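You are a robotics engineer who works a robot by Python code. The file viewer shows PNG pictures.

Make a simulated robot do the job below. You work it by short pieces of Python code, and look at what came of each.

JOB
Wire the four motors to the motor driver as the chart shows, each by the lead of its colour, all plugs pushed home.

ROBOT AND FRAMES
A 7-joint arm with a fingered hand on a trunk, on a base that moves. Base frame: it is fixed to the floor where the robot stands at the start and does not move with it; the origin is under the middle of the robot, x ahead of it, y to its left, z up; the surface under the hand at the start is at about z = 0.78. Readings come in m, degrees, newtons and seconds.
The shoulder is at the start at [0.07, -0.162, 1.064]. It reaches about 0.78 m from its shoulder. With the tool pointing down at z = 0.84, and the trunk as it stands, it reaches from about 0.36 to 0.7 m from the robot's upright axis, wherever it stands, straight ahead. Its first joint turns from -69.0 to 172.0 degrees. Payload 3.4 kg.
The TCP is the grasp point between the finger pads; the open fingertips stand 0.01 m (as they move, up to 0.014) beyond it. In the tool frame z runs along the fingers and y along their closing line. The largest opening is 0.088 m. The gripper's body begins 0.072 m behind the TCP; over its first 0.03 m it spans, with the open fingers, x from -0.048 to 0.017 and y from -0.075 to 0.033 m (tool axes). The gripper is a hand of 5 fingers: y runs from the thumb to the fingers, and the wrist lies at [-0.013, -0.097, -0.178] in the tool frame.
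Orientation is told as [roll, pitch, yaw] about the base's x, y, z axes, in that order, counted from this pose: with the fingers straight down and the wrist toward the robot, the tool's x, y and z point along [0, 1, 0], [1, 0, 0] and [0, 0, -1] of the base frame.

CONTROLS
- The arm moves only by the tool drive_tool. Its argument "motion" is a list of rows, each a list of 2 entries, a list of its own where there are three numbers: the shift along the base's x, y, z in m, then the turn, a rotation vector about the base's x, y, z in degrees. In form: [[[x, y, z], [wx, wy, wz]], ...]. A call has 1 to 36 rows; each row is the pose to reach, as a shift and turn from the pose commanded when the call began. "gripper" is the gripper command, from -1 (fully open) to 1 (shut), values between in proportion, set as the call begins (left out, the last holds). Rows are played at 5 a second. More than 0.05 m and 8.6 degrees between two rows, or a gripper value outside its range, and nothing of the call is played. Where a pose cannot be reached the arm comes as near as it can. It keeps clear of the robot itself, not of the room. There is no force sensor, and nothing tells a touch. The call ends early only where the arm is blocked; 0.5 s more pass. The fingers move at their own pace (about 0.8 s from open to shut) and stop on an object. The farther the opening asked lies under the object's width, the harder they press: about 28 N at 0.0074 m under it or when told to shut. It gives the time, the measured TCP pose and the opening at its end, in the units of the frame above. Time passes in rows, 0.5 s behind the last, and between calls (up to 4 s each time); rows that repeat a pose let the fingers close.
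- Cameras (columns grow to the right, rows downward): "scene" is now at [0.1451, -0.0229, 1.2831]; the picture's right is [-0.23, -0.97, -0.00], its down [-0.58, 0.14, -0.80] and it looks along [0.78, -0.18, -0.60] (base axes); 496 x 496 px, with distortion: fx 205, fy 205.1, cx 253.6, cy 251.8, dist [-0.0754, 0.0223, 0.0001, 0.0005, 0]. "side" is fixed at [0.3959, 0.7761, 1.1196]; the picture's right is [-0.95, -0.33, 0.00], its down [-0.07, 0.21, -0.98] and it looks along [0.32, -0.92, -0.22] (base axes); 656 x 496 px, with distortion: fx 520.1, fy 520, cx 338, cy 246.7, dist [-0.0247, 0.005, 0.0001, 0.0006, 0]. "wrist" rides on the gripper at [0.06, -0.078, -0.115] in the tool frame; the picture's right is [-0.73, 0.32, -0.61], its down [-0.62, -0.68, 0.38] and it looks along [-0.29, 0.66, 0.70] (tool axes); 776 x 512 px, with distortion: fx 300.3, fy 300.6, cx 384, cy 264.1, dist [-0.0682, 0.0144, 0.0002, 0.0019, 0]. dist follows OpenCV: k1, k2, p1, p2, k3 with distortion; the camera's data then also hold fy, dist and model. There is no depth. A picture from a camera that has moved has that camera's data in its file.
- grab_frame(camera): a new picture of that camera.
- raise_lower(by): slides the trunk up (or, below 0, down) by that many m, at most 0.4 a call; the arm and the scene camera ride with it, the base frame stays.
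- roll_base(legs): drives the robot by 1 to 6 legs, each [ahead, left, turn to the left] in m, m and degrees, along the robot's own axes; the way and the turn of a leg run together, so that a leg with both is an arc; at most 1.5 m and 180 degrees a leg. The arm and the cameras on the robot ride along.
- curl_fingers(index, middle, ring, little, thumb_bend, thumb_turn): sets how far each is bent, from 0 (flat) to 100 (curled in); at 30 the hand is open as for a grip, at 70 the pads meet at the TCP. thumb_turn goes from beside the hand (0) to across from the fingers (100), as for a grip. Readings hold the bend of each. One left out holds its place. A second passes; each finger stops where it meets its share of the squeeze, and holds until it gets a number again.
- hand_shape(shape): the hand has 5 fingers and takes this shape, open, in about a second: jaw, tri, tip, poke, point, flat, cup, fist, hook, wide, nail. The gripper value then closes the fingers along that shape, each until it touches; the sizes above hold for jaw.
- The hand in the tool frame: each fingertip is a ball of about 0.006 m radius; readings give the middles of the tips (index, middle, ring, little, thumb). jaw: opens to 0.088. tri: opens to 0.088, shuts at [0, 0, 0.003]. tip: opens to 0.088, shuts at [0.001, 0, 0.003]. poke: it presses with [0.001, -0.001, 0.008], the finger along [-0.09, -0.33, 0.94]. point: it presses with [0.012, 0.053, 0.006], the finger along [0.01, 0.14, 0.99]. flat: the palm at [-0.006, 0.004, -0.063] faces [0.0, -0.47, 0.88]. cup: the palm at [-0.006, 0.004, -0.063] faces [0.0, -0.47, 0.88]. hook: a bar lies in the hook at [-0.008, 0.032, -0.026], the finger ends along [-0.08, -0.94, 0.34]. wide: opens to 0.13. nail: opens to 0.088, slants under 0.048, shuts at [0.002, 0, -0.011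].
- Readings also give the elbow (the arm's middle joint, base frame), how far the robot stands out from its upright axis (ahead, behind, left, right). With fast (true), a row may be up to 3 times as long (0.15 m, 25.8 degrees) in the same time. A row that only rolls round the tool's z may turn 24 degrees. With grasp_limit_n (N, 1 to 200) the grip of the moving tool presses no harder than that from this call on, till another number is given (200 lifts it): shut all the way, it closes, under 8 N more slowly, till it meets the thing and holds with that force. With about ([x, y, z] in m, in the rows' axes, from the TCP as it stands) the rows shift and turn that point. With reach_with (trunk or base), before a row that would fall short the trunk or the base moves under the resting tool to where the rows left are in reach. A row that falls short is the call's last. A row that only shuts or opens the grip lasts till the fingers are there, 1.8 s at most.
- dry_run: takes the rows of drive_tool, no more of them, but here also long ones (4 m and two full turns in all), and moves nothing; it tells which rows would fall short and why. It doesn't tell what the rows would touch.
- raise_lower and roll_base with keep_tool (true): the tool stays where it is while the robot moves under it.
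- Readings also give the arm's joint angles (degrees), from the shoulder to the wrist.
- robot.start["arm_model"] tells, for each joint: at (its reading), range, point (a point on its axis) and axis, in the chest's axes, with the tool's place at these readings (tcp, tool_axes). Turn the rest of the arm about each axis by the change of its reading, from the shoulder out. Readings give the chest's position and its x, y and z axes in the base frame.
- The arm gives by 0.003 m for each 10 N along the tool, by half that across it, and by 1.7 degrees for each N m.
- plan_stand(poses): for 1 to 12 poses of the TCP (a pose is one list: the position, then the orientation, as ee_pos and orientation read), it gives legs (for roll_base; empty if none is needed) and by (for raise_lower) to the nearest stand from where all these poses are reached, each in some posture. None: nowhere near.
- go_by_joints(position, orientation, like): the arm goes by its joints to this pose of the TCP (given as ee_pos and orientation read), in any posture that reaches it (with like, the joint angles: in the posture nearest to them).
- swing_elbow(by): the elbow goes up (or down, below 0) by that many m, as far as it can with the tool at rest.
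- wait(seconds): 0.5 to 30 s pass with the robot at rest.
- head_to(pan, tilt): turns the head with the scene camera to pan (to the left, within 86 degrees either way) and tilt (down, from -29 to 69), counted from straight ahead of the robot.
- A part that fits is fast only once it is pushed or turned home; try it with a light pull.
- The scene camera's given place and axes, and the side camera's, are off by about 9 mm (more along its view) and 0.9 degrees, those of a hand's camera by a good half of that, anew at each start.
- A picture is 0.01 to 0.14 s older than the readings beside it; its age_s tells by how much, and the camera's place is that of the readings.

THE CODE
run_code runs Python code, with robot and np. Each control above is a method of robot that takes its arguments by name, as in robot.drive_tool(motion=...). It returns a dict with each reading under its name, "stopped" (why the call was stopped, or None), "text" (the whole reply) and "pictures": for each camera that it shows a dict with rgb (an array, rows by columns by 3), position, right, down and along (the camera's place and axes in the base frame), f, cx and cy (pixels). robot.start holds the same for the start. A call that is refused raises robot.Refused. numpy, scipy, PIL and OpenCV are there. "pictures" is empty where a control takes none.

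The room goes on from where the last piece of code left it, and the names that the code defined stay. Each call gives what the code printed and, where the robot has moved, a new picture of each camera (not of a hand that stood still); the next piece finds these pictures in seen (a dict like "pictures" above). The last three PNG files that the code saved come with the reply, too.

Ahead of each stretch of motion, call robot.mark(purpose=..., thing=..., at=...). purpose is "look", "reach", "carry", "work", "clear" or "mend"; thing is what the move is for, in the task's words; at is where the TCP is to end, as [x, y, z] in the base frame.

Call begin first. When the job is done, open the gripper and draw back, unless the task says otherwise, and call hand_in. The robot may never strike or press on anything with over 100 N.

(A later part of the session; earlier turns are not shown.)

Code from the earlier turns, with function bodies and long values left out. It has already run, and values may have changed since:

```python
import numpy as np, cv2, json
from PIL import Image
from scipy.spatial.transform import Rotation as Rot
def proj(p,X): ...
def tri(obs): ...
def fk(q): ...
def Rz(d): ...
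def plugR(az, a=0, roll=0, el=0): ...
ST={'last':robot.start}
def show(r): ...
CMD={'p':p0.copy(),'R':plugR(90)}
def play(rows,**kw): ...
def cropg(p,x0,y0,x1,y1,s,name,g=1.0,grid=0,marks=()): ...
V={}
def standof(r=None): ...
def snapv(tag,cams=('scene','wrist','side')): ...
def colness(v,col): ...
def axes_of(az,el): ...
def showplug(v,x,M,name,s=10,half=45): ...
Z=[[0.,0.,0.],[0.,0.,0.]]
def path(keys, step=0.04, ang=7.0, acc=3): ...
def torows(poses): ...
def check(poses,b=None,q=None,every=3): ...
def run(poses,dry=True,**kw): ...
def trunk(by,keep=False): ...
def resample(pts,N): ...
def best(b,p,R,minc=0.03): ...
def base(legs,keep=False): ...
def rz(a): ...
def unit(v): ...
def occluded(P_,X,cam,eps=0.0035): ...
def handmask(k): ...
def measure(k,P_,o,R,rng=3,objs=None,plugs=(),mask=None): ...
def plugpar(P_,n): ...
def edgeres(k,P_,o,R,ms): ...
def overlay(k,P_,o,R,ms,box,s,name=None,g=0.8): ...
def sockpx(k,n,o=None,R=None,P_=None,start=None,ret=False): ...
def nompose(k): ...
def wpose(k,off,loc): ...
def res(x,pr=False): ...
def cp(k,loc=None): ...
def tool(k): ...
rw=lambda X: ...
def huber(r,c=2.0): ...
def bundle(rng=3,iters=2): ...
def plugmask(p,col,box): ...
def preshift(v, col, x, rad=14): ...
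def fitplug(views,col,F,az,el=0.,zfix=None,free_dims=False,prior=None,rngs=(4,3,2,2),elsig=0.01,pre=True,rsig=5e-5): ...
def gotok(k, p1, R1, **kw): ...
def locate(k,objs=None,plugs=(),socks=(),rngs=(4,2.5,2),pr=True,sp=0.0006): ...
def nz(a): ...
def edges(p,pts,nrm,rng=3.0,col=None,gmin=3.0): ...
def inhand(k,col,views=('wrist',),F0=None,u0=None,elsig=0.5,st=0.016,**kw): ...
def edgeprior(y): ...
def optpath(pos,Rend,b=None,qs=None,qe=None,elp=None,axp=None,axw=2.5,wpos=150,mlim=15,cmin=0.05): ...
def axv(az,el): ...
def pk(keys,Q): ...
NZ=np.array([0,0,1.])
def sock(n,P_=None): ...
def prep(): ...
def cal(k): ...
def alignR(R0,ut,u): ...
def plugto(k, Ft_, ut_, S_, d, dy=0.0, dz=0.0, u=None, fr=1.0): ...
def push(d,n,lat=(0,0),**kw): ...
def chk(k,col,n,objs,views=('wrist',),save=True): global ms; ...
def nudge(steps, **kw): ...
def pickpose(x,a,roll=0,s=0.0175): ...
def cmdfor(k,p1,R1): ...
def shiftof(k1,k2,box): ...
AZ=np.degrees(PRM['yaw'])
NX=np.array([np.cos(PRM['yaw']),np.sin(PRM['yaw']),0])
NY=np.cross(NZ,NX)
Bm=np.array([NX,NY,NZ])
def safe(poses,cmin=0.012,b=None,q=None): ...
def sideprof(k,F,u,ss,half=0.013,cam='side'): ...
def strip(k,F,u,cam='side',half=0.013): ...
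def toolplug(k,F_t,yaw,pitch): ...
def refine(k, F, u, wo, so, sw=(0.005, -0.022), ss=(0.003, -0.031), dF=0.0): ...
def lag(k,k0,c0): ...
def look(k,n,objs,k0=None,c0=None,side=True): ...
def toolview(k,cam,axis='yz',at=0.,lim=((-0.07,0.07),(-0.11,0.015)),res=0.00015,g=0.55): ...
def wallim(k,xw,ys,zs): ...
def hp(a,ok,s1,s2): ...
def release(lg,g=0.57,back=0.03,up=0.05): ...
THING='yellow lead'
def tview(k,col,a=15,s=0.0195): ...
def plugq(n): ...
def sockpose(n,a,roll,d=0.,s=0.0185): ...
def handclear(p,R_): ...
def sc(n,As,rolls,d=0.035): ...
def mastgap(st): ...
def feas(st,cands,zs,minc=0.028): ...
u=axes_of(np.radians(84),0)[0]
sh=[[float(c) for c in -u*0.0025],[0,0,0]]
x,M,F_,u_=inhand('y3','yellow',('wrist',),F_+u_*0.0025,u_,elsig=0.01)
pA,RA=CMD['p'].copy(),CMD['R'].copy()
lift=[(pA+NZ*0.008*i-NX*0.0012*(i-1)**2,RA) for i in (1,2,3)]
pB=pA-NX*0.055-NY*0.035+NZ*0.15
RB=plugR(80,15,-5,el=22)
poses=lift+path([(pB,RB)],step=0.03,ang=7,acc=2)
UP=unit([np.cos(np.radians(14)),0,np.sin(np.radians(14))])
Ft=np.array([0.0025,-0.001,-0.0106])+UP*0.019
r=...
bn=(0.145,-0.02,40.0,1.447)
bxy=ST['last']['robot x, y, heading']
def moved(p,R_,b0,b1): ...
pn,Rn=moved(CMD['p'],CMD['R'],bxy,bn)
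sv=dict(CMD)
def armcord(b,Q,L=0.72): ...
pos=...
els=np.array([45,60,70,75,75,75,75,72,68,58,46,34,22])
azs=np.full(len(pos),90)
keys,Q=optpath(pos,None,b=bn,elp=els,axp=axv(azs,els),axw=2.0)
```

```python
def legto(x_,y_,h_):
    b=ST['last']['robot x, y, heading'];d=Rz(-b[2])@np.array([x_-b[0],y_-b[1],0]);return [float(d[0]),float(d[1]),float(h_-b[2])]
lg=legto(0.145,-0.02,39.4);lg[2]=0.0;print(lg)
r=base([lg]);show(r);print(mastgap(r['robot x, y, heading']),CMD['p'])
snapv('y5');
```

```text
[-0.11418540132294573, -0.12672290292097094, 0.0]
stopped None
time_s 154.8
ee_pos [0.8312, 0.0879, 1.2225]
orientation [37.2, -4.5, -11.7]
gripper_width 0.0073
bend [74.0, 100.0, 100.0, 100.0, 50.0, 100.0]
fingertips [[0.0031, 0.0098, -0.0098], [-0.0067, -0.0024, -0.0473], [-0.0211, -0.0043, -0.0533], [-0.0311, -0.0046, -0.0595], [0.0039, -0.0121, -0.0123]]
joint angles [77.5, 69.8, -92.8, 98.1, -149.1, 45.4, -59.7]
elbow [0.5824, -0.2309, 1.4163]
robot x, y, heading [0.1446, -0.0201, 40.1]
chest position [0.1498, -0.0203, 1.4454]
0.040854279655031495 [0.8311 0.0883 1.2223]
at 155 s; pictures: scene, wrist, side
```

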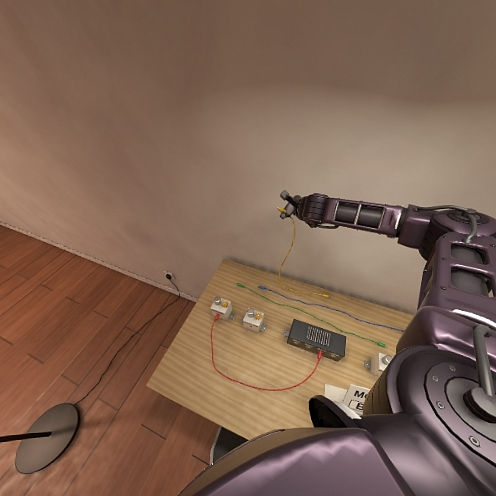

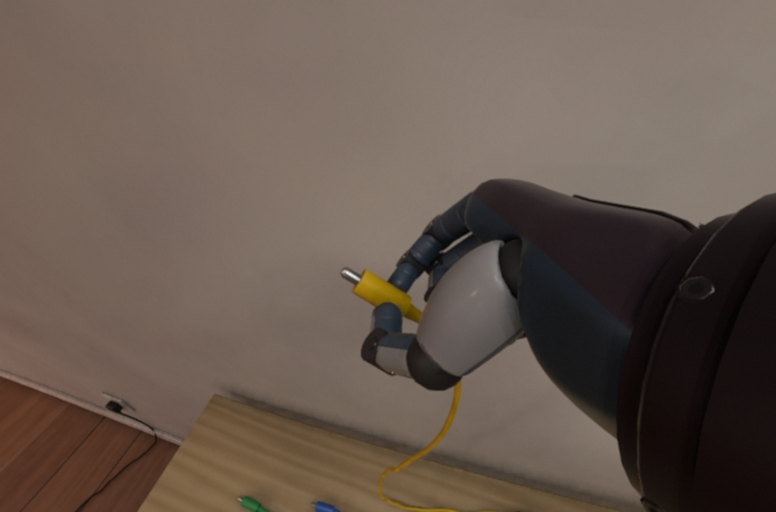

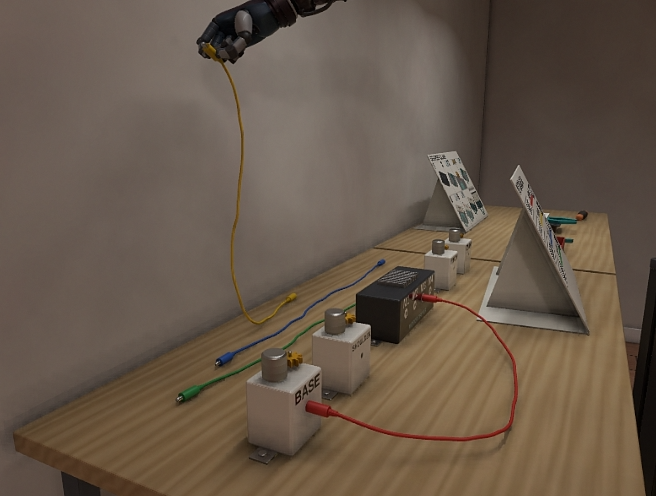

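```python
def ramp(n,acc):
    v=np.array([min(1,(i+.5)/acc,(n-i-.5)/acc) for i in range(n)]);return np.cumsum(v)/v.sum()
def seg(N,i0,n,acc):
    s=np.zeros(N);s[i0:i0+n]=ramp(n,acc)[:N-i0];s[i0+n:]=1;return s
def rowsok(poses):
    P=[(CMD['p'],CMD['R'])]+poses
    return max(np.linalg.norm(a[0]-b[0]) for a,b in zip(P,P[1:])),max(np.degrees(Rot.from_matrix(a[1]@b[1].T).magnitude()) for a,b in zip(P,P[1:]))
N=25;pA=CMD['p'].copy()
pos=pA+seg(N,0,9,3)[:,None]*np.array([-0.01,-0.09,0])+seg(N,0,13,3)[:,None]*np.array([0,0,1.635-pA[2]])+seg(N,8,17,7)[:,None]*np.array([0.465-(pA[0]-0.01),0.13-(pA[1]-0.09),0])+seg(N,19,6,3)[:,None]*np.array([0,0,-0.085])
els=np.interp(pos[:,2],[1.22,1.45,1.6],[28,62,72]);azs=np.full(N,90)
keys,Q=optpath(pos,None,elp=els,axp=axv(azs,els),axw=1.5,wpos=1500);pk(keys,Q);print(armcord(standof(),Q),rowsok(keys))
print(robot.dry_run(motion=torows(keys))['text'])
```

```text
[0.831 0.086 1.229] [  77.   72.  -92.   99. -149.   42.  -58.] az,el [80. 26.]
[0.83  0.078 1.25 ] [  77.   75.  -90.  101. -149.   38.  -56.] az,el [80. 31.]
[0.829 0.066 1.284] [  77.   80.  -88.  104. -149.   35.  -54.] az,el [81. 37.]
[0.827 0.051 1.325] [  79.   85.  -86.  107. -149.   32.  -52.] az,el [81. 43.]
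[0.825 0.036 1.367] [  80.   89.  -83.  109. -148.   29.  -50.] az,el [82. 48.]
[0.824 0.021 1.408] [  82.   92.  -81.  110. -148.   27.  -47.] az,el [84. 54.]
[0.822 0.008 1.449] [  83.   94.  -78.  111. -148.   26.  -45.] az,el [86. 59.]
[0.821 0.001 1.491] [  85.   95.  -75.  111. -148.   24.  -43.] az,el [92. 64.]
[ 0.819 -0.001  1.532] [  87.   95.  -72.  110. -148.   23.  -41.] az,el [100.  68.]
[0.811 0.002 1.573] [  89.   94.  -70.  109. -149.   22.  -39.] az,el [115.  72.]
[0.798 0.007 1.607] [  90.   93.  -67.  109. -149.   20.  -36.] az,el [133.  74.]
[0.78  0.013 1.628] [  91.   93.  -66.  110. -149.   17.  -34.] az,el [149.  75.]
[0.758 0.022 1.635] [  91.   93.  -66.  112. -149.   14.  -31.] az,el [161.  75.]
[0.73  0.032 1.635] [  91.   95.  -66.  115. -149.   10.  -28.] az,el [171.  75.]
[0.696 0.044 1.635] [  90.   96.  -66.  118. -149.    6.  -25.] az,el [-178.   75.]
[0.661 0.058 1.635] [  90.   96.  -66.  121. -149.    1.  -22.] az,el [-166.   75.]
[0.625 0.071 1.635] [  90.   95.  -66.  124. -149.   -4.  -18.] az,el [-153.   75.]
[0.59  0.084 1.635] [  91.   93.  -67.  126. -148.   -9.  -15.] az,el [-137.   76.]
[0.557 0.096 1.635] [  91.   90.  -67.  127. -148.  -14.  -11.] az,el [-120.   77.]
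[0.529 0.106 1.63 ] [  90.   87.  -68.  127. -148.  -19.   -8.] az,el [-99.  78.]
[0.506 0.115 1.616] [  89.   84.  -70.  128. -148.  -24.   -5.] az,el [-73.  79.]
[0.488 0.122 1.593] [  87.   81.  -73.  129. -148.  -29.   -2.] az,el [-38.  79.]
[0.475 0.126 1.569] [  84.   79.  -76.  129. -149.  -33.   -0.] az,el [-11.  77.]
[0.468 0.129 1.555] [  83.   78.  -78.  129. -149.  -36.    1.] az,el [ 2. 74.]
[0.465 0.13  1.55 ] [  82.   77.  -79.  129. -149.  -38.    2.] az,el [ 7. 71.]
[None, None, None, None, None, None, 0.2, 0.2, 0.2, 0.2, 0.2, 0.19, 0.19, 0.19, 0.19, 0.19, 0.19, 0.18, 0.18, 0.18, 0.18, 0.18, 0.18, 0.18, 0.18] (np.float64(0.04394688256473051), np.float64(10.175514336242923))
every row is in reach
fingertips at the last pose, as now bent (base frame): [[0.477, 0.136, 1.547], [0.502, 0.118, 1.52], [0.499, 0.115, 1.505], [0.498, 0.113, 1.494], [0.475, 0.115, 1.548]]
at 155 s; pictures: scene, wrist, side
```

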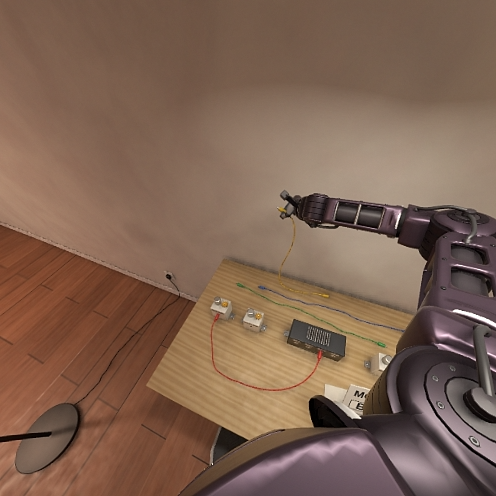

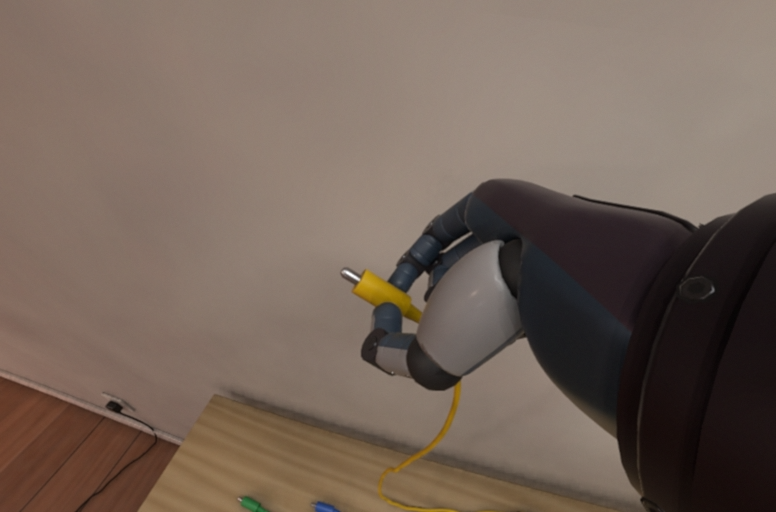

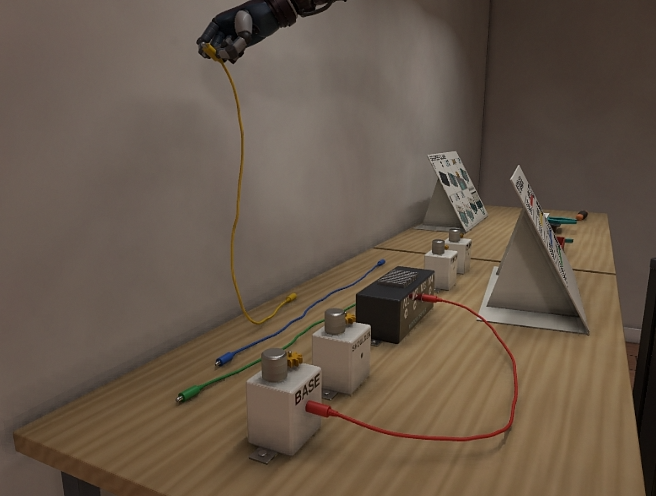

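```python
def ratelim(poses,amax=8.2):
    out=[];Rp=CMD['R']
    for p,R_ in poses:
        v=Rot.from_matrix(R_@Rp.T).as_rotvec(degrees=True);n=np.linalg.norm(v)
        if n>amax: R_=Rot.from_rotvec(v*amax/n,degrees=True).as_matrix()@Rp
        out.append((p,R_));Rp=R_
    return out
N=28
pos=pA+seg(N,0,9,3)[:,None]*np.array([-0.01,-0.09,0])+seg(N,0,13,3)[:,None]*np.array([0,0,1.635-pA[2]])+seg(N,8,20,7)[:,None]*np.array([0.465-(pA[0]-0.01),0.13-(pA[1]-0.09),0])+seg(N,21,7,3)[:,None]*np.array([0,0,-0.085])
els=np.interp(pos[:,2],[1.22,1.45,1.6],[28,62,72]);azs=np.full(N,90)
keys,Q=optpath(pos,None,elp=els,axp=axv(azs,els),axw=1.5,wpos=1500);print(rowsok(keys));keys=ratelim(keys)
r=run(keys);show(r);snapv('y6');
```

```text
(np.float64(0.04394719254713702), np.float64(9.37694006720703))
stopped None
time_s 161.1
ee_pos [0.4645, 0.1289, 1.55]
orientation [121.3, 9.1, 81.2]
gripper_width 0.008
bend [74.0, 100.0, 100.0, 100.0, 50.0, 100.0]
fingertips [[0.0031, 0.0098, -0.0098], [-0.0067, -0.0024, -0.0473], [-0.0211, -0.0043, -0.0533], [-0.0311, -0.0046, -0.0595], [0.0029, -0.0111, -0.0124]]
joint angles [83.5, 76.9, -77.6, 128.6, -154.1, -36.9, 11.9]
elbow [0.5662, -0.2646, 1.439]
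robot x, y, heading [0.1446, -0.0202, 40.1]
chest position [0.15, -0.0208, 1.4414]
at 163 s; pictures: scene, wrist, side
```

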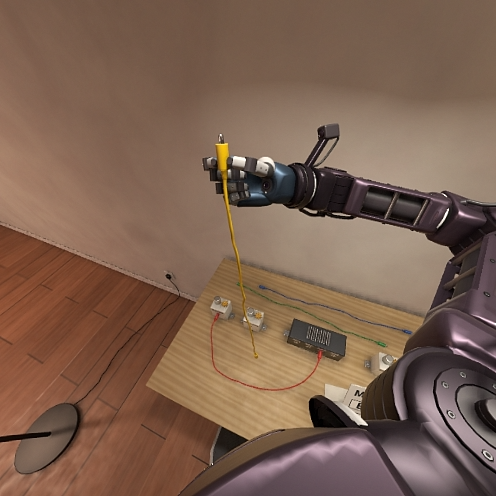

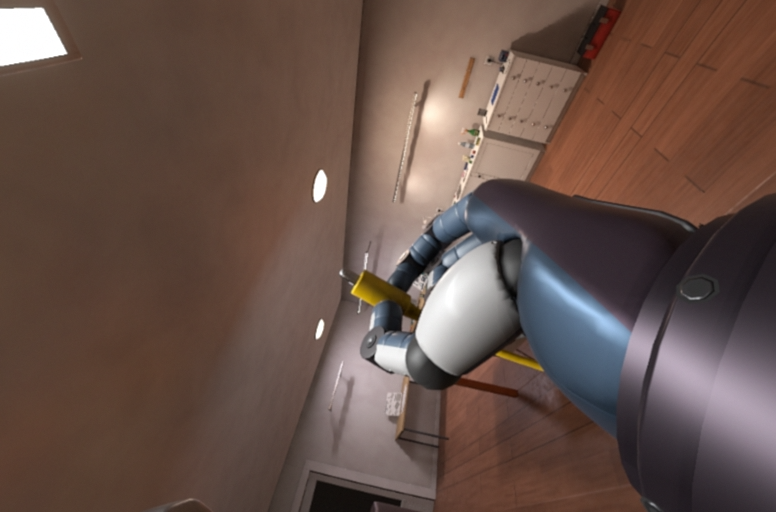

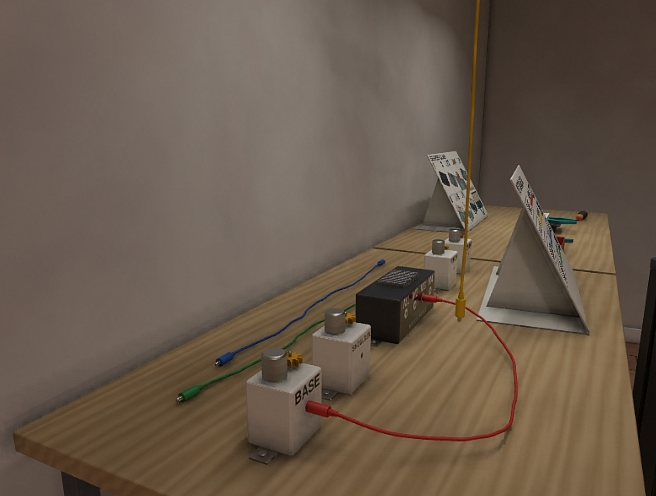

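```python
def lowtip(p,col,box):
    im=p['rgb'].astype(float);c=colness(im,col);m=np.zeros(c.shape,bool);m[box[1]:box[3],box[0]:box[2]]=True;ys_,xs_=np.nonzero((c>0.75)&m);j=ys_>=ys_.max()-2
    return np.array([xs_[j].mean(),ys_.max()+0.0])
for ps in ({c:V['y6_'+c] for c in ('scene','side')},seen):
    a=lowtip(ps['side'],'yellow',(400,260,540,360));b_=lowtip(ps['scene'],'yellow',(225,335,290,380))
    print(a,b_,tri([(cal(ps['side']),a),(cal(ps['scene']),b_)]),ps['side'].get('age_s'))
cropg(V['y6_scene'],200,280,340,400,6,'/tmp/a.png',0.8,20);cropg(seen['scene'],200,280,340,400,6,'/tmp/b.png',0.8,20);
```

```text
[511. 358.] [269. 359.] (array([0.4345, 0.0381, 0.8215]), [0.0471, 0.0471]) 0.075
[511. 358.] [256.3333 357.    ] (array([0.4302, 0.083 , 0.8387]), [0.042, 0.042]) 0.08
at 163 s; pictures: a.png, b.png
```

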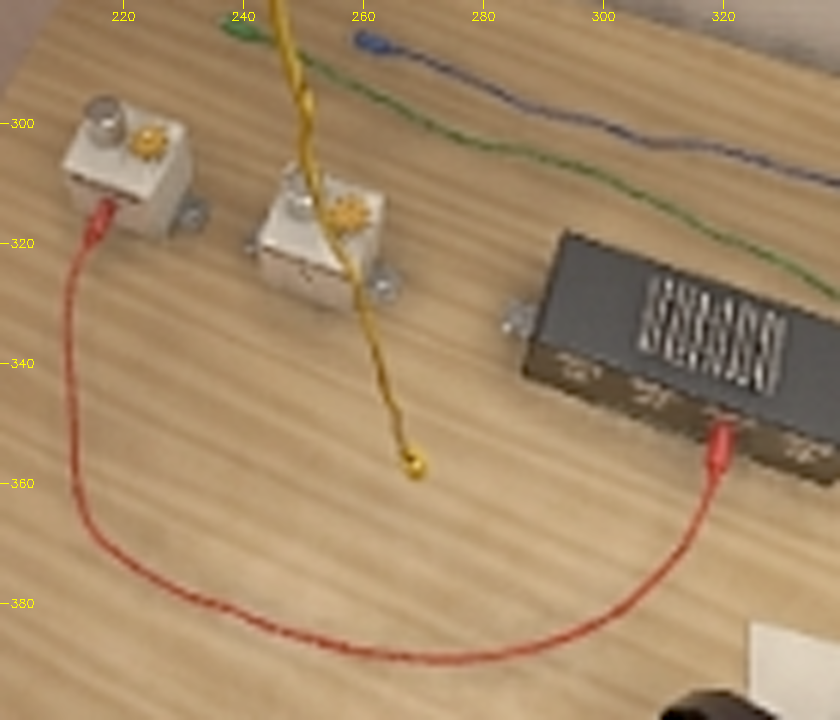

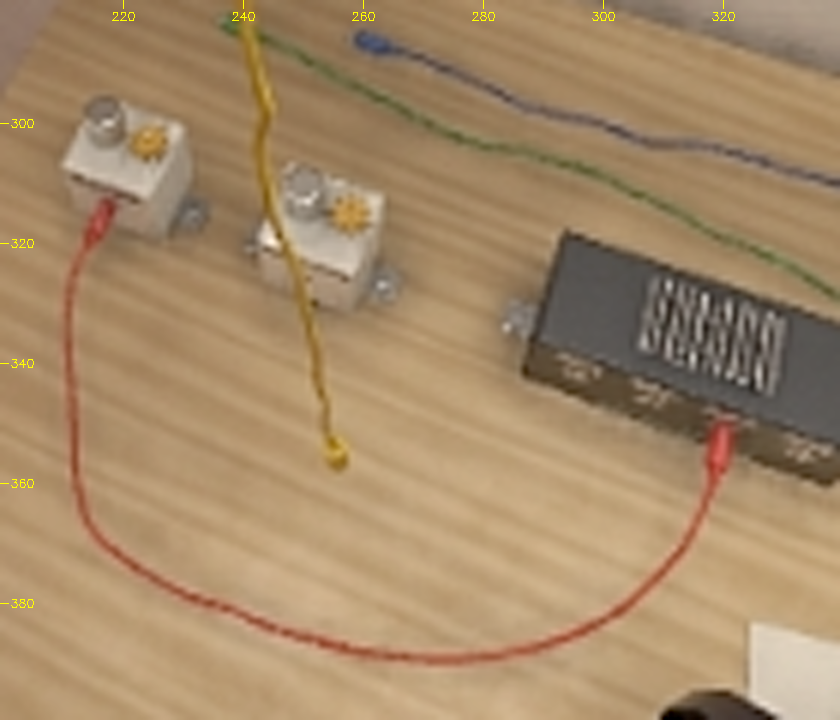

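```python
print(tri([(cal(seen['side']),(459,320)),(cal(seen['scene']),(256,357))]))
pos=np.array([[0.472,0.10,1.52],[0.476,0.07,1.48],[0.476,0.065,1.44],[0.474,0.095,1.38],[0.47,0.15,1.31],[0.465,0.21,1.24],[0.46,0.27,1.17],[0.458,0.32,1.11],[0.46,0.35,1.05]])
els=np.array([72,70,68,62,55,47,39,31,24]);azs=np.array([30,45,60,70,75,75,72,66,58])
keys,Q=optpath(pos,None,elp=els,axp=axv(azs,els),axw=2.0,wpos=600);pk(keys,Q);print(armcord(standof(),Q))
poses=path(keys,step=0.04,ang=7.5,acc=3);print(len(poses),rowsok(poses));print(robot.dry_run(motion=torows(poses))['text'])
for cz in (1.44,):
    for ro in (10,20,30):
        bb=best((*standof()[:3],cz),*sockpose('SH',12,ro,0.04));print(ro,bb[0],bb[1].round(0))
```

```text
(array([0.4632, 0.0783, 0.8704]), [0.0017, 0.0017])
[0.472 0.1   1.52 ] [  80.   82.  -84.  129. -150.  -47.    4.] az,el [13. 67.]
[0.476 0.07  1.48 ] [  76.   87.  -92.  129. -149.  -56.   -4.] az,el [ 9. 64.]
[0.476 0.065 1.44 ] [  73.   86.  -99.  128. -149.  -59.  -10.] az,el [10. 60.]
[0.474 0.095 1.38 ] [  69.   79. -105.  124. -150.  -56.  -14.] az,el [20. 55.]
[0.47 0.15 1.31] [  67.   67. -109.  116. -149.  -48.  -15.] az,el [33. 52.]
[0.465 0.21  1.24 ] [  66.   55. -111.  107. -148.  -39.  -15.] az,el [45. 47.]
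[0.46 0.27 1.17] [  65.   43. -112.   96. -146.  -30.  -13.] az,el [53. 42.]
[0.458 0.32  1.11 ] [  63.   33. -113.   86. -144.  -20.  -11.] az,el [56. 36.]
[0.46 0.35 1.05] [  61.   25. -114.   76. -142.  -12.   -9.] az,el [57. 30.]
[0.18, 0.17, 0.17, 0.18, 0.19, 0.2, 0.2, None, None]
18 (np.float64(0.039535072903806166), np.float64(5.995903280792989))
every row is in reach
fingertips at the last pose, as now bent (base frame): [[0.473, 0.346, 1.044], [0.488, 0.309, 1.046], [0.482, 0.296, 1.041], [0.478, 0.286, 1.036], [0.467, 0.337, 1.061]]
10 17.15731458159628 [  43.   -6. -128.   20.  -95.   64.    8.]
20 23.81298695157338 [  48.    7. -122.   47. -111.   57.   26.]
30 29.06234730294468 [  46.   15. -116.   58. -127.   52.   36.]
at 166 s; pictures: scene, wrist, side
```

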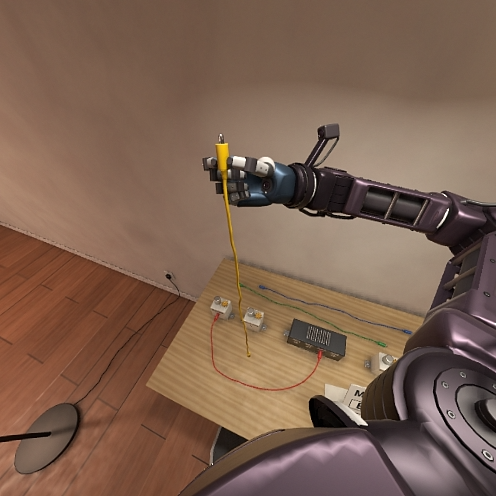

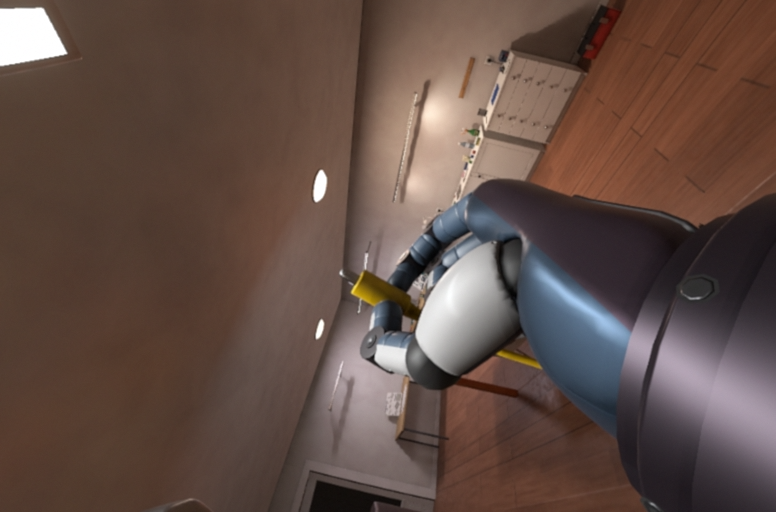

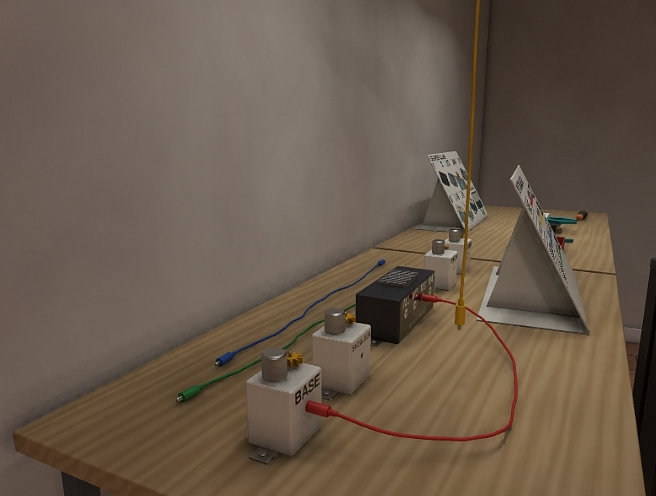

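```python
pos=np.array([[0.473,0.09,1.535],[0.478,0.055,1.505],[0.478,0.06,1.472],[0.476,0.098,1.43],[0.472,0.15,1.37],[0.467,0.21,1.29],[0.462,0.27,1.21],[0.458,0.32,1.13],[0.46,0.35,1.05]])
els=np.array([72,70,68,64,57,49,41,32,24])
keys,Q=optpath(pos,None,elp=els,axp=axv(azs,els),axw=2.0,wpos=600)
poses=ratelim(path(keys,step=0.038,ang=7.5,acc=3));print(len(poses),rowsok(poses),[p.round(3).tolist() for p,_ in poses[:9]])
r=run(poses);show(r);snapv('y7');
```

```text
19 (np.float64(0.038450384423775165), np.float64(5.725771950397335)) [[0.468, 0.117, 1.547], [0.472, 0.094, 1.537], [0.477, 0.063, 1.518], [0.478, 0.058, 1.483], [0.477, 0.075, 1.451], [0.476, 0.103, 1.425], [0.474, 0.127, 1.397], [0.472, 0.152, 1.367], [0.47, 0.175, 1.338]]
stopped None
time_s 170.5
ee_pos [0.4616, 0.3511, 1.0525]
orientation [97.9, 61.1, 49.3]
gripper_width 0.0074
bend [74.0, 100.0, 100.0, 100.0, 50.0, 100.0]
fingertips [[0.0031, 0.0098, -0.0098], [-0.0073, -0.0019, -0.0486], [-0.0213, -0.0043, -0.0546], [-0.0313, -0.0048, -0.0586], [0.004, -0.0106, -0.0123]]
joint angles [62.9, 23.9, -117.4, 75.4, -138.9, -14.4, -8.7]
elbow [0.5641, -0.0131, 1.3027]
robot x, y, heading [0.1446, -0.0202, 40.1]
chest position [0.1483, -0.0212, 1.444]
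at 171 s; pictures: scene, wrist, side
```

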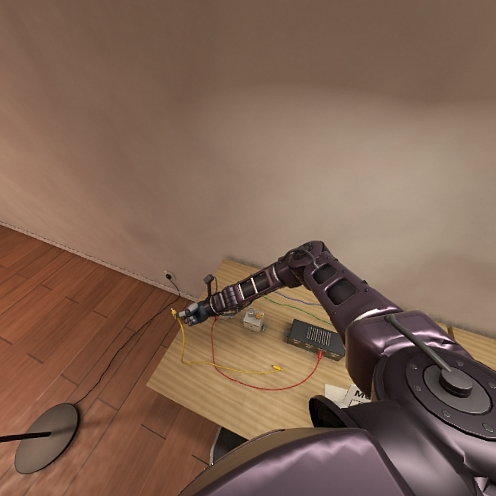

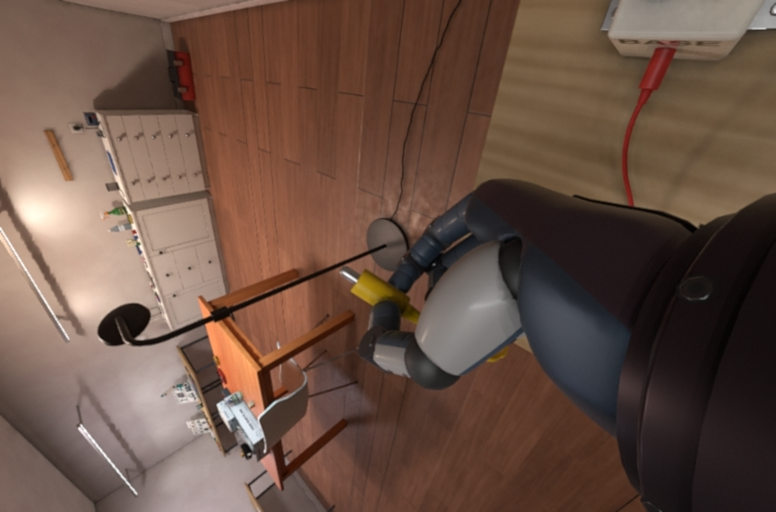

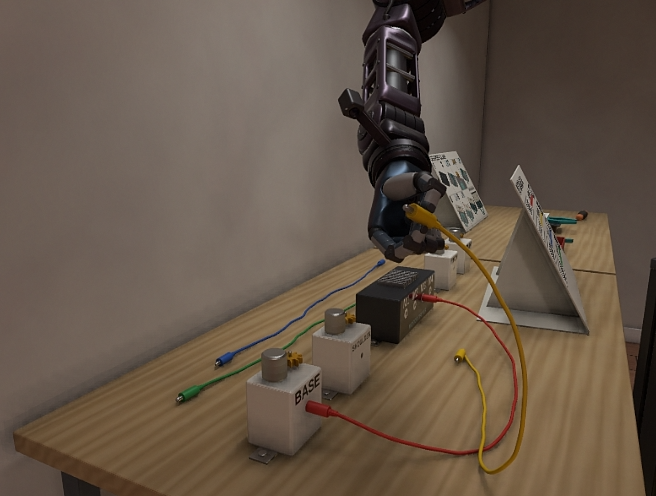

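```python
x,M,F_,u_=inhand('y7','yellow',('wrist',),Ft,UP);showplug('y7_wrist',x,M[0],'/tmp/b.png',s=8)
S=sock('SH');R=alignR(plugR(AZ,13,25),UP,NX);p=S-NX*0.045-R@Ft
pos=resample([np.array([0.475,0.30,0.965]),np.array([0.495,0.21,0.885]),p+[-0.008,0.012,0.02],p],7)
keys,Q=optpath(pos,R,axp=axv(np.linspace(45,AZ,7),np.linspace(24,0,7)),axw=1.5,wpos=400);pk(keys,Q)
poses=path(keys,step=0.035,ang=7.5,acc=3);print(len(poses),rowsok(poses))
if safe(poses):
    robot.mark(purpose='carry',thing=THING,at=[float(v) for v in p])
    r=run(poses);show(r)
    snapv('y8');ms=locate('y8',['SH','DRV','BASE'])
    x,M,F_,u_=inhand('y8','yellow',('wrist',),Ft,UP);print('rel',Bm@(x[:3]-S));u=axes_of(x[3],x[4])[0]
    Image.fromarray(np.vstack([strip('y8',x[:3],u,'wrist'),strip('y8',x[:3],u)])).save('/tmp/a.png')
```

```text
y7 ('wrist',) F [0.4771 0.3607 1.0606] az,el [57.4 24.9] | tool F [ 0.0205  0.0013 -0.0026] yaw,pitch [ 3.7 15.2] pinch at 0.0187 [ 0.0001 -0.0076] [0.08] r 0.00652
[0.467 0.33  1.009] [  63.   24. -120.   78. -134.   -3.   -2.] az,el [51. 16.]
[0.474 0.305 0.972] [  63.   24. -122.   80. -130.    9.    4.] az,el [44.  5.]
[0.481 0.275 0.94 ] [  63.   23. -123.   80. -125.   20.   11.] az,el [36. -4.]
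[0.488 0.24  0.911] [  63.   21. -125.   80. -121.   31.   18.] az,el [26. -9.]
[0.496 0.207 0.882] [  60.   18. -126.   76. -117.   40.   24.] az,el [ 15. -11.]
[0.506 0.175 0.85 ] [  56.   13. -128.   67. -114.   47.   31.] az,el [ 3. -8.]
[0.52  0.151 0.815] [  50.    7. -129.   52. -114.   51.   37.] az,el [-6.  0.]
16 (np.float64(0.02512561910823159), np.float64(7.530528657826121))
chart clearance (0.247, 'fore', 15) end q [  53.    4. -142.   52. -104.   45.   40.]
stopped None
time_s 175.2
ee_pos [0.5195, 0.1498, 0.8158]
orientation [13.8, 24.9, -96.8]
gripper_width 0.0077
bend [74.0, 100.0, 100.0, 100.0, 50.0, 100.0]
fingertips [[0.0031, 0.0098, -0.0098], [-0.0065, -0.0015, -0.0472], [-0.0216, -0.0044, -0.0535], [-0.0307, -0.0044, -0.0587], [0.0028, -0.0113, -0.0119]]
joint angles [46.4, 9.6, -120.2, 52.1, -120.3, 54.6, 34.8]
elbow [0.484, 0.0195, 1.2198]
robot x, y, heading [0.1446, -0.0202, 40.1]
chest position [0.1484, -0.0179, 1.4454]
locate y8_wrist [0.18 0.02 0.37] [ 0.09 -0.03 -0.03] sd [0.16 0.12 0.11] n 182 med 0.26
y8 ('wrist',) F [0.5376 0.1445 0.8192] az,el [-8.1 -3.4] | tool F [ 0.0191  0.002  -0.0003] yaw,pitch [ 2.7 16.3] pinch at 0.0173 [ 0.0012 -0.0052] [0.25] r 0.00654
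rel [-0.0453 -0.0003 -0.006 ]
at 175 s; pictures: scene, wrist, side, b.png, a.png
```

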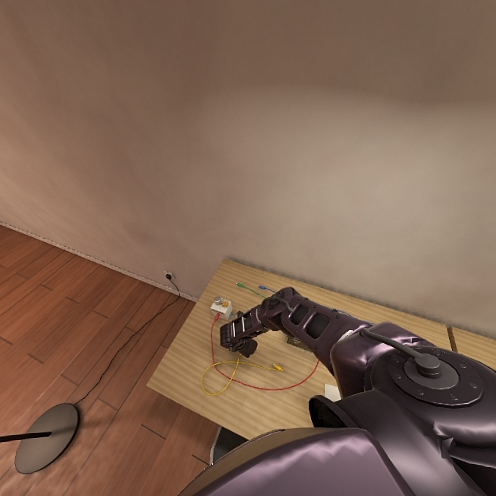

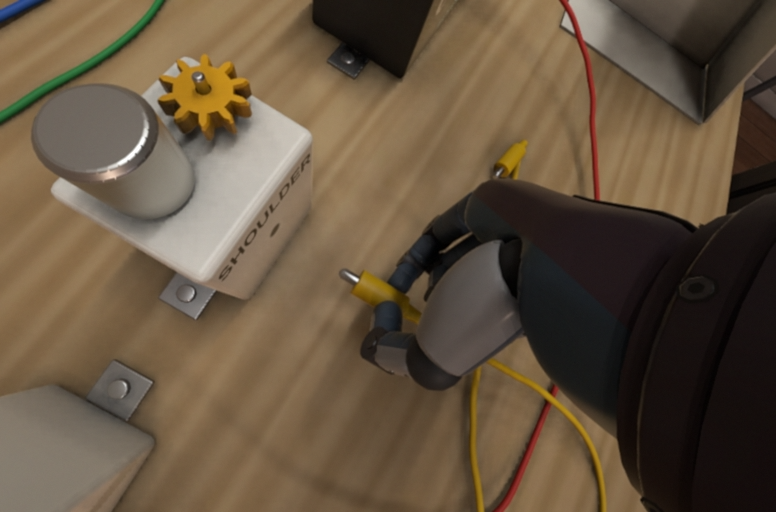

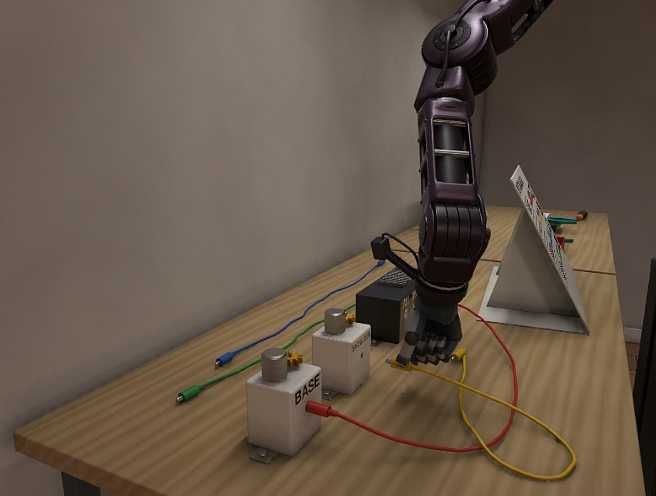

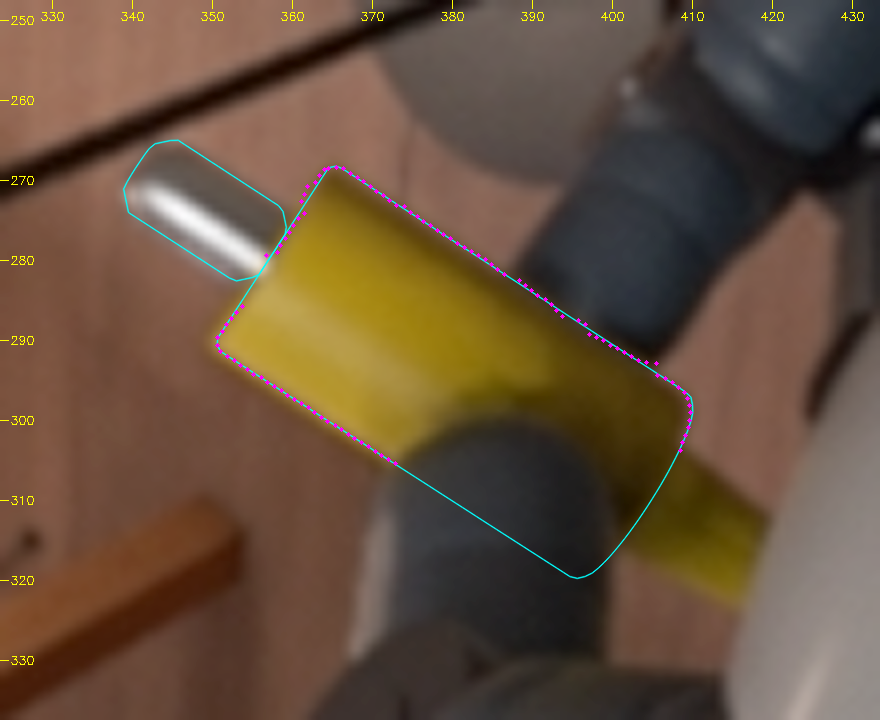

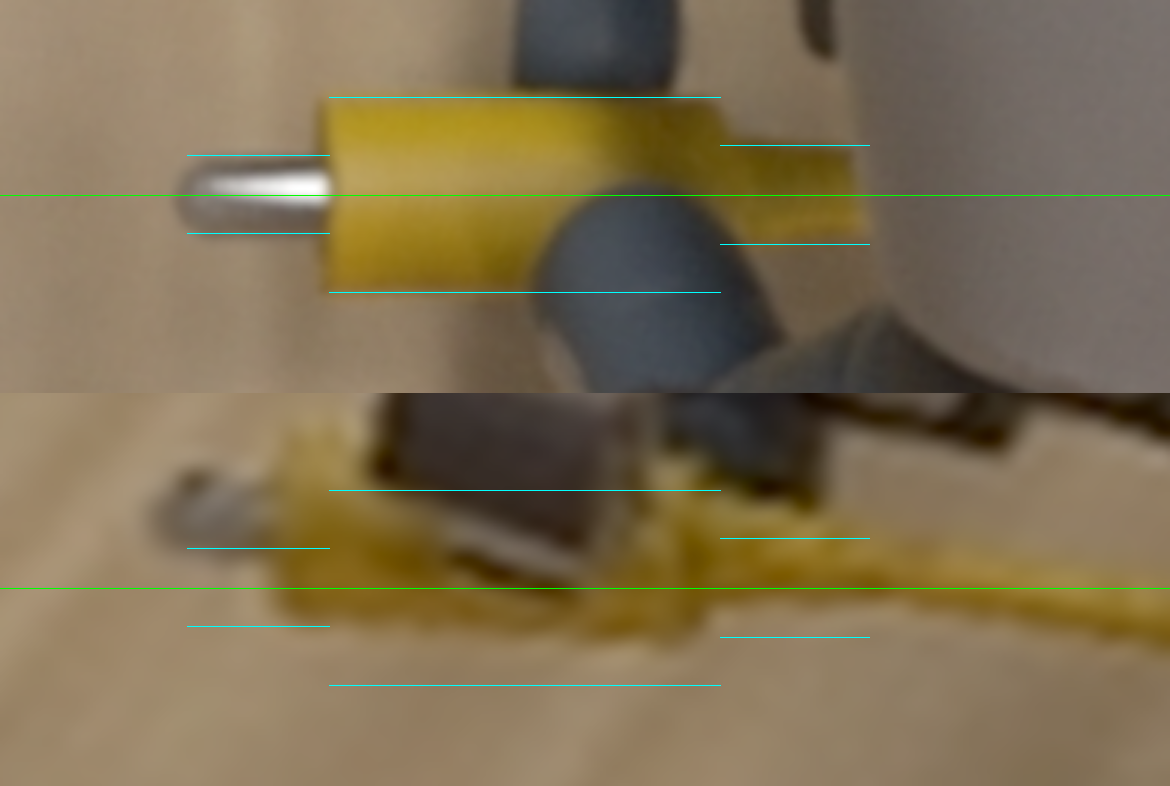

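```python
F,u,F_,u_=refine('y8',x[:3],u,(0,0),(4.9,2.3),dF=0.6);print('rel',Bm@(F-S),'tip',Bm@(F+u*0.0095-S))
Image.fromarray(np.vstack([strip('y8',F,u,'wrist'),strip('y8',F,u)])).save('/tmp/a.png')
print(sockpx('y8_wrist','SH')-proj(cal('y8_wrist'),S))
cropg(V['y8_wrist'],470,120,560,200,10,'/tmp/b.png',0.8,10);cropg(V['y7_side'],435,335,505,395,14,'/tmp/c.png',0.7,10);
```

```text
az,el [-7.   1.9] yaw,pitch [-0.5 11.9] pinch 0.0191 [-0.0012 -0.0086]
rel [-0.0443  0.0008 -0.0003] tip [-0.0348  0.0007 -0.    ]
[0.4456 0.1269]
at 175 s; pictures: a.png, b.png, c.png
```

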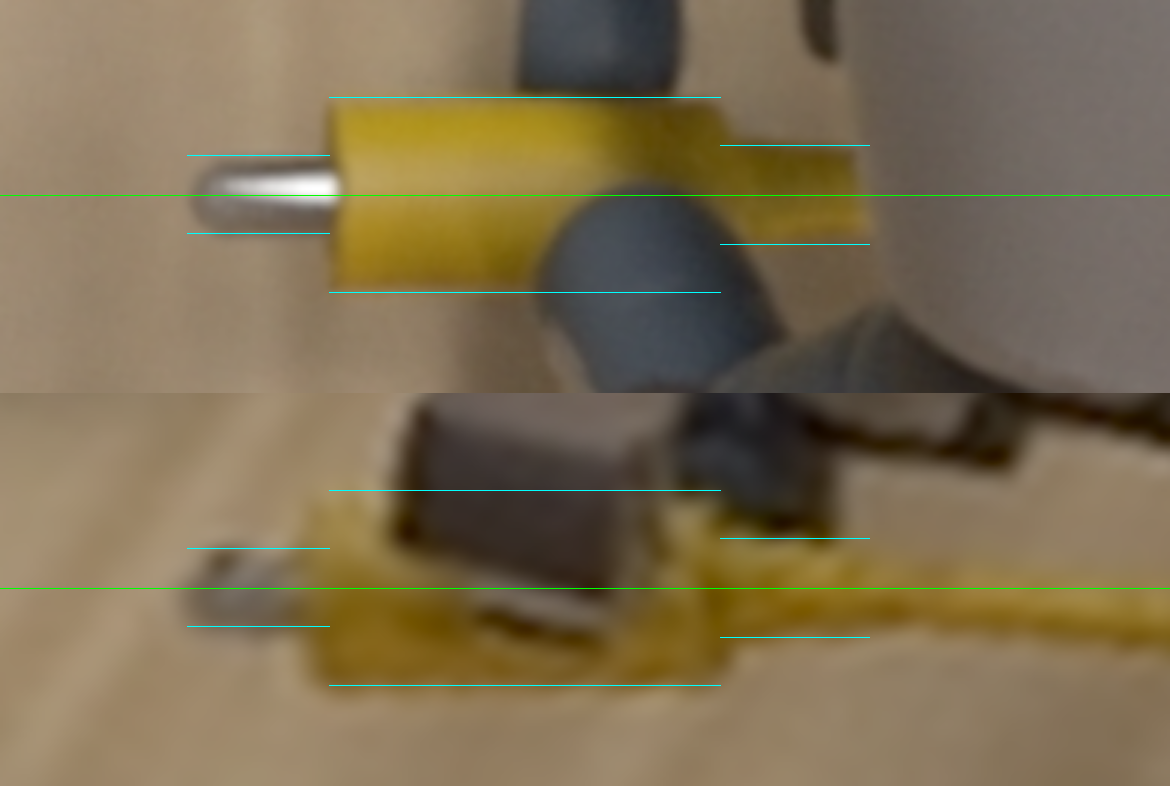

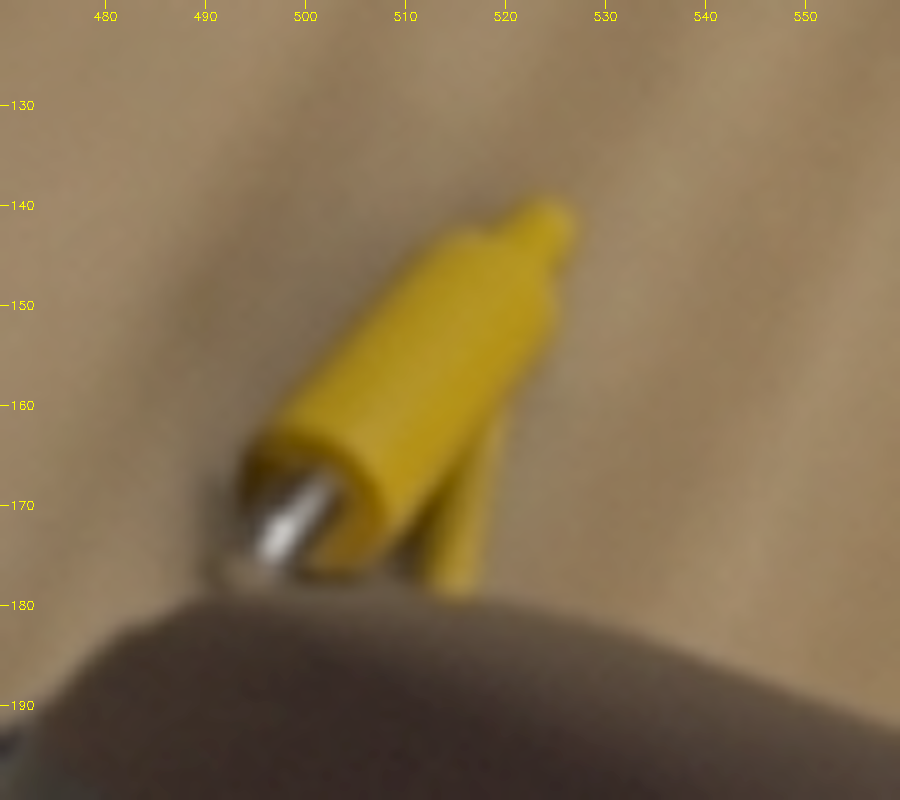

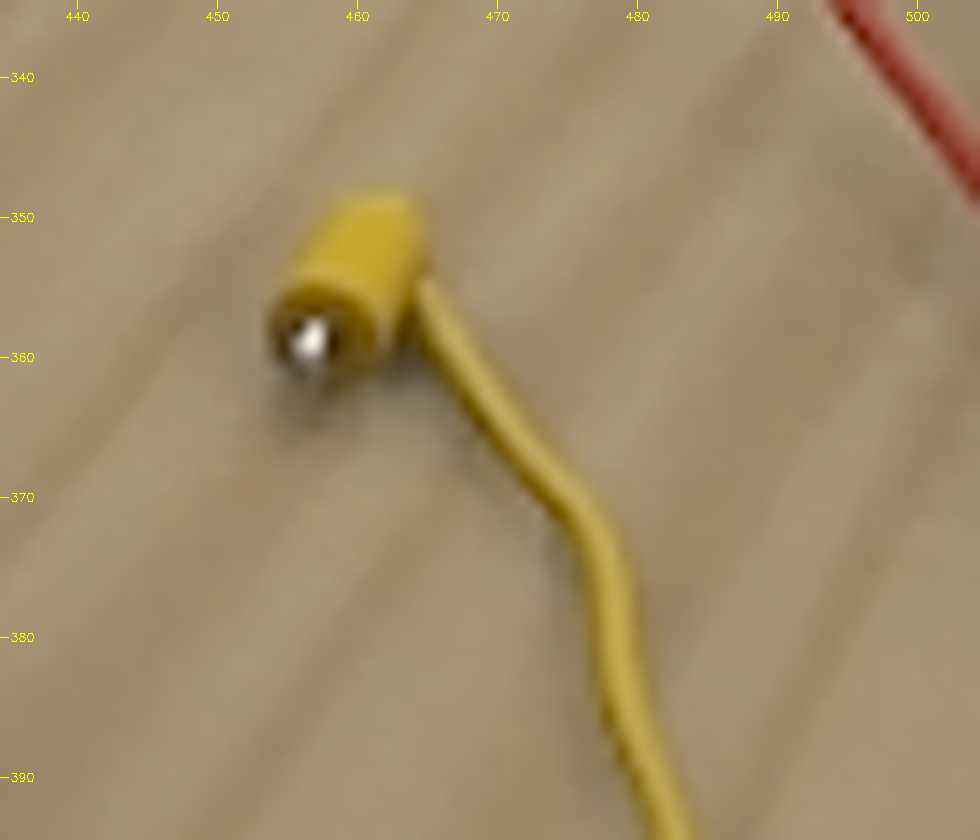

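```python
Ft=F_-u_*0.0003;UP=u_.copy()
def advance(k0,k,n,d,objs,step=0.012,socks=(),side=True):
    S_=sock(n);pc,Rc=plugto(k0,Ft,UP,S_,d);poses=path([(pc,Rc)],step=step,acc=2)
    if not safe(poses): return
    robot.mark(purpose='carry',thing=THING,at=[float(v) for v in pc]);r=run(poses);print(r['joint angles'],r['gripper_width'])
    return view(k,n,objs,socks,side)
def view(k,n,objs,socks=(),side=True):
    snapv(k);ms=locate(k,objs,socks=socks);t,Rt=tool(k);F=t+Rt@Ft;u=Rt@UP
    print('rel',(Bm@(F-sock(n))*1000).round(1),'az,el',np.degrees([np.arctan2(u[1],u[0]),np.arcsin(u[2])]).round(1))
    Image.fromarray(np.vstack([strip(k,F,u,'wrist')]+([strip(k,F,u)] if side else []))).save('/tmp/a.png');return F,u
F,u=advance('y8','y9','SH',0.013,['SH','DRV','BASE'])
```

```text
chart clearance (0.212, 'upper', 0) end q [  47.   11. -119.   48. -115.   52.   25.]
[46.9, 11.4, -118.3, 47.7, -115.7, 52.0, 25.3] 0.0077
locate y9_wrist [-0.28 -0.02  0.85] [ 0.13 -0.1  -0.06] sd [0.14 0.11 0.12] n 158 med 0.48
rel [-13.   -1.   -0.1] az,el [-6.5  0.3]
at 177 s; pictures: scene, wrist, side, a.png
```

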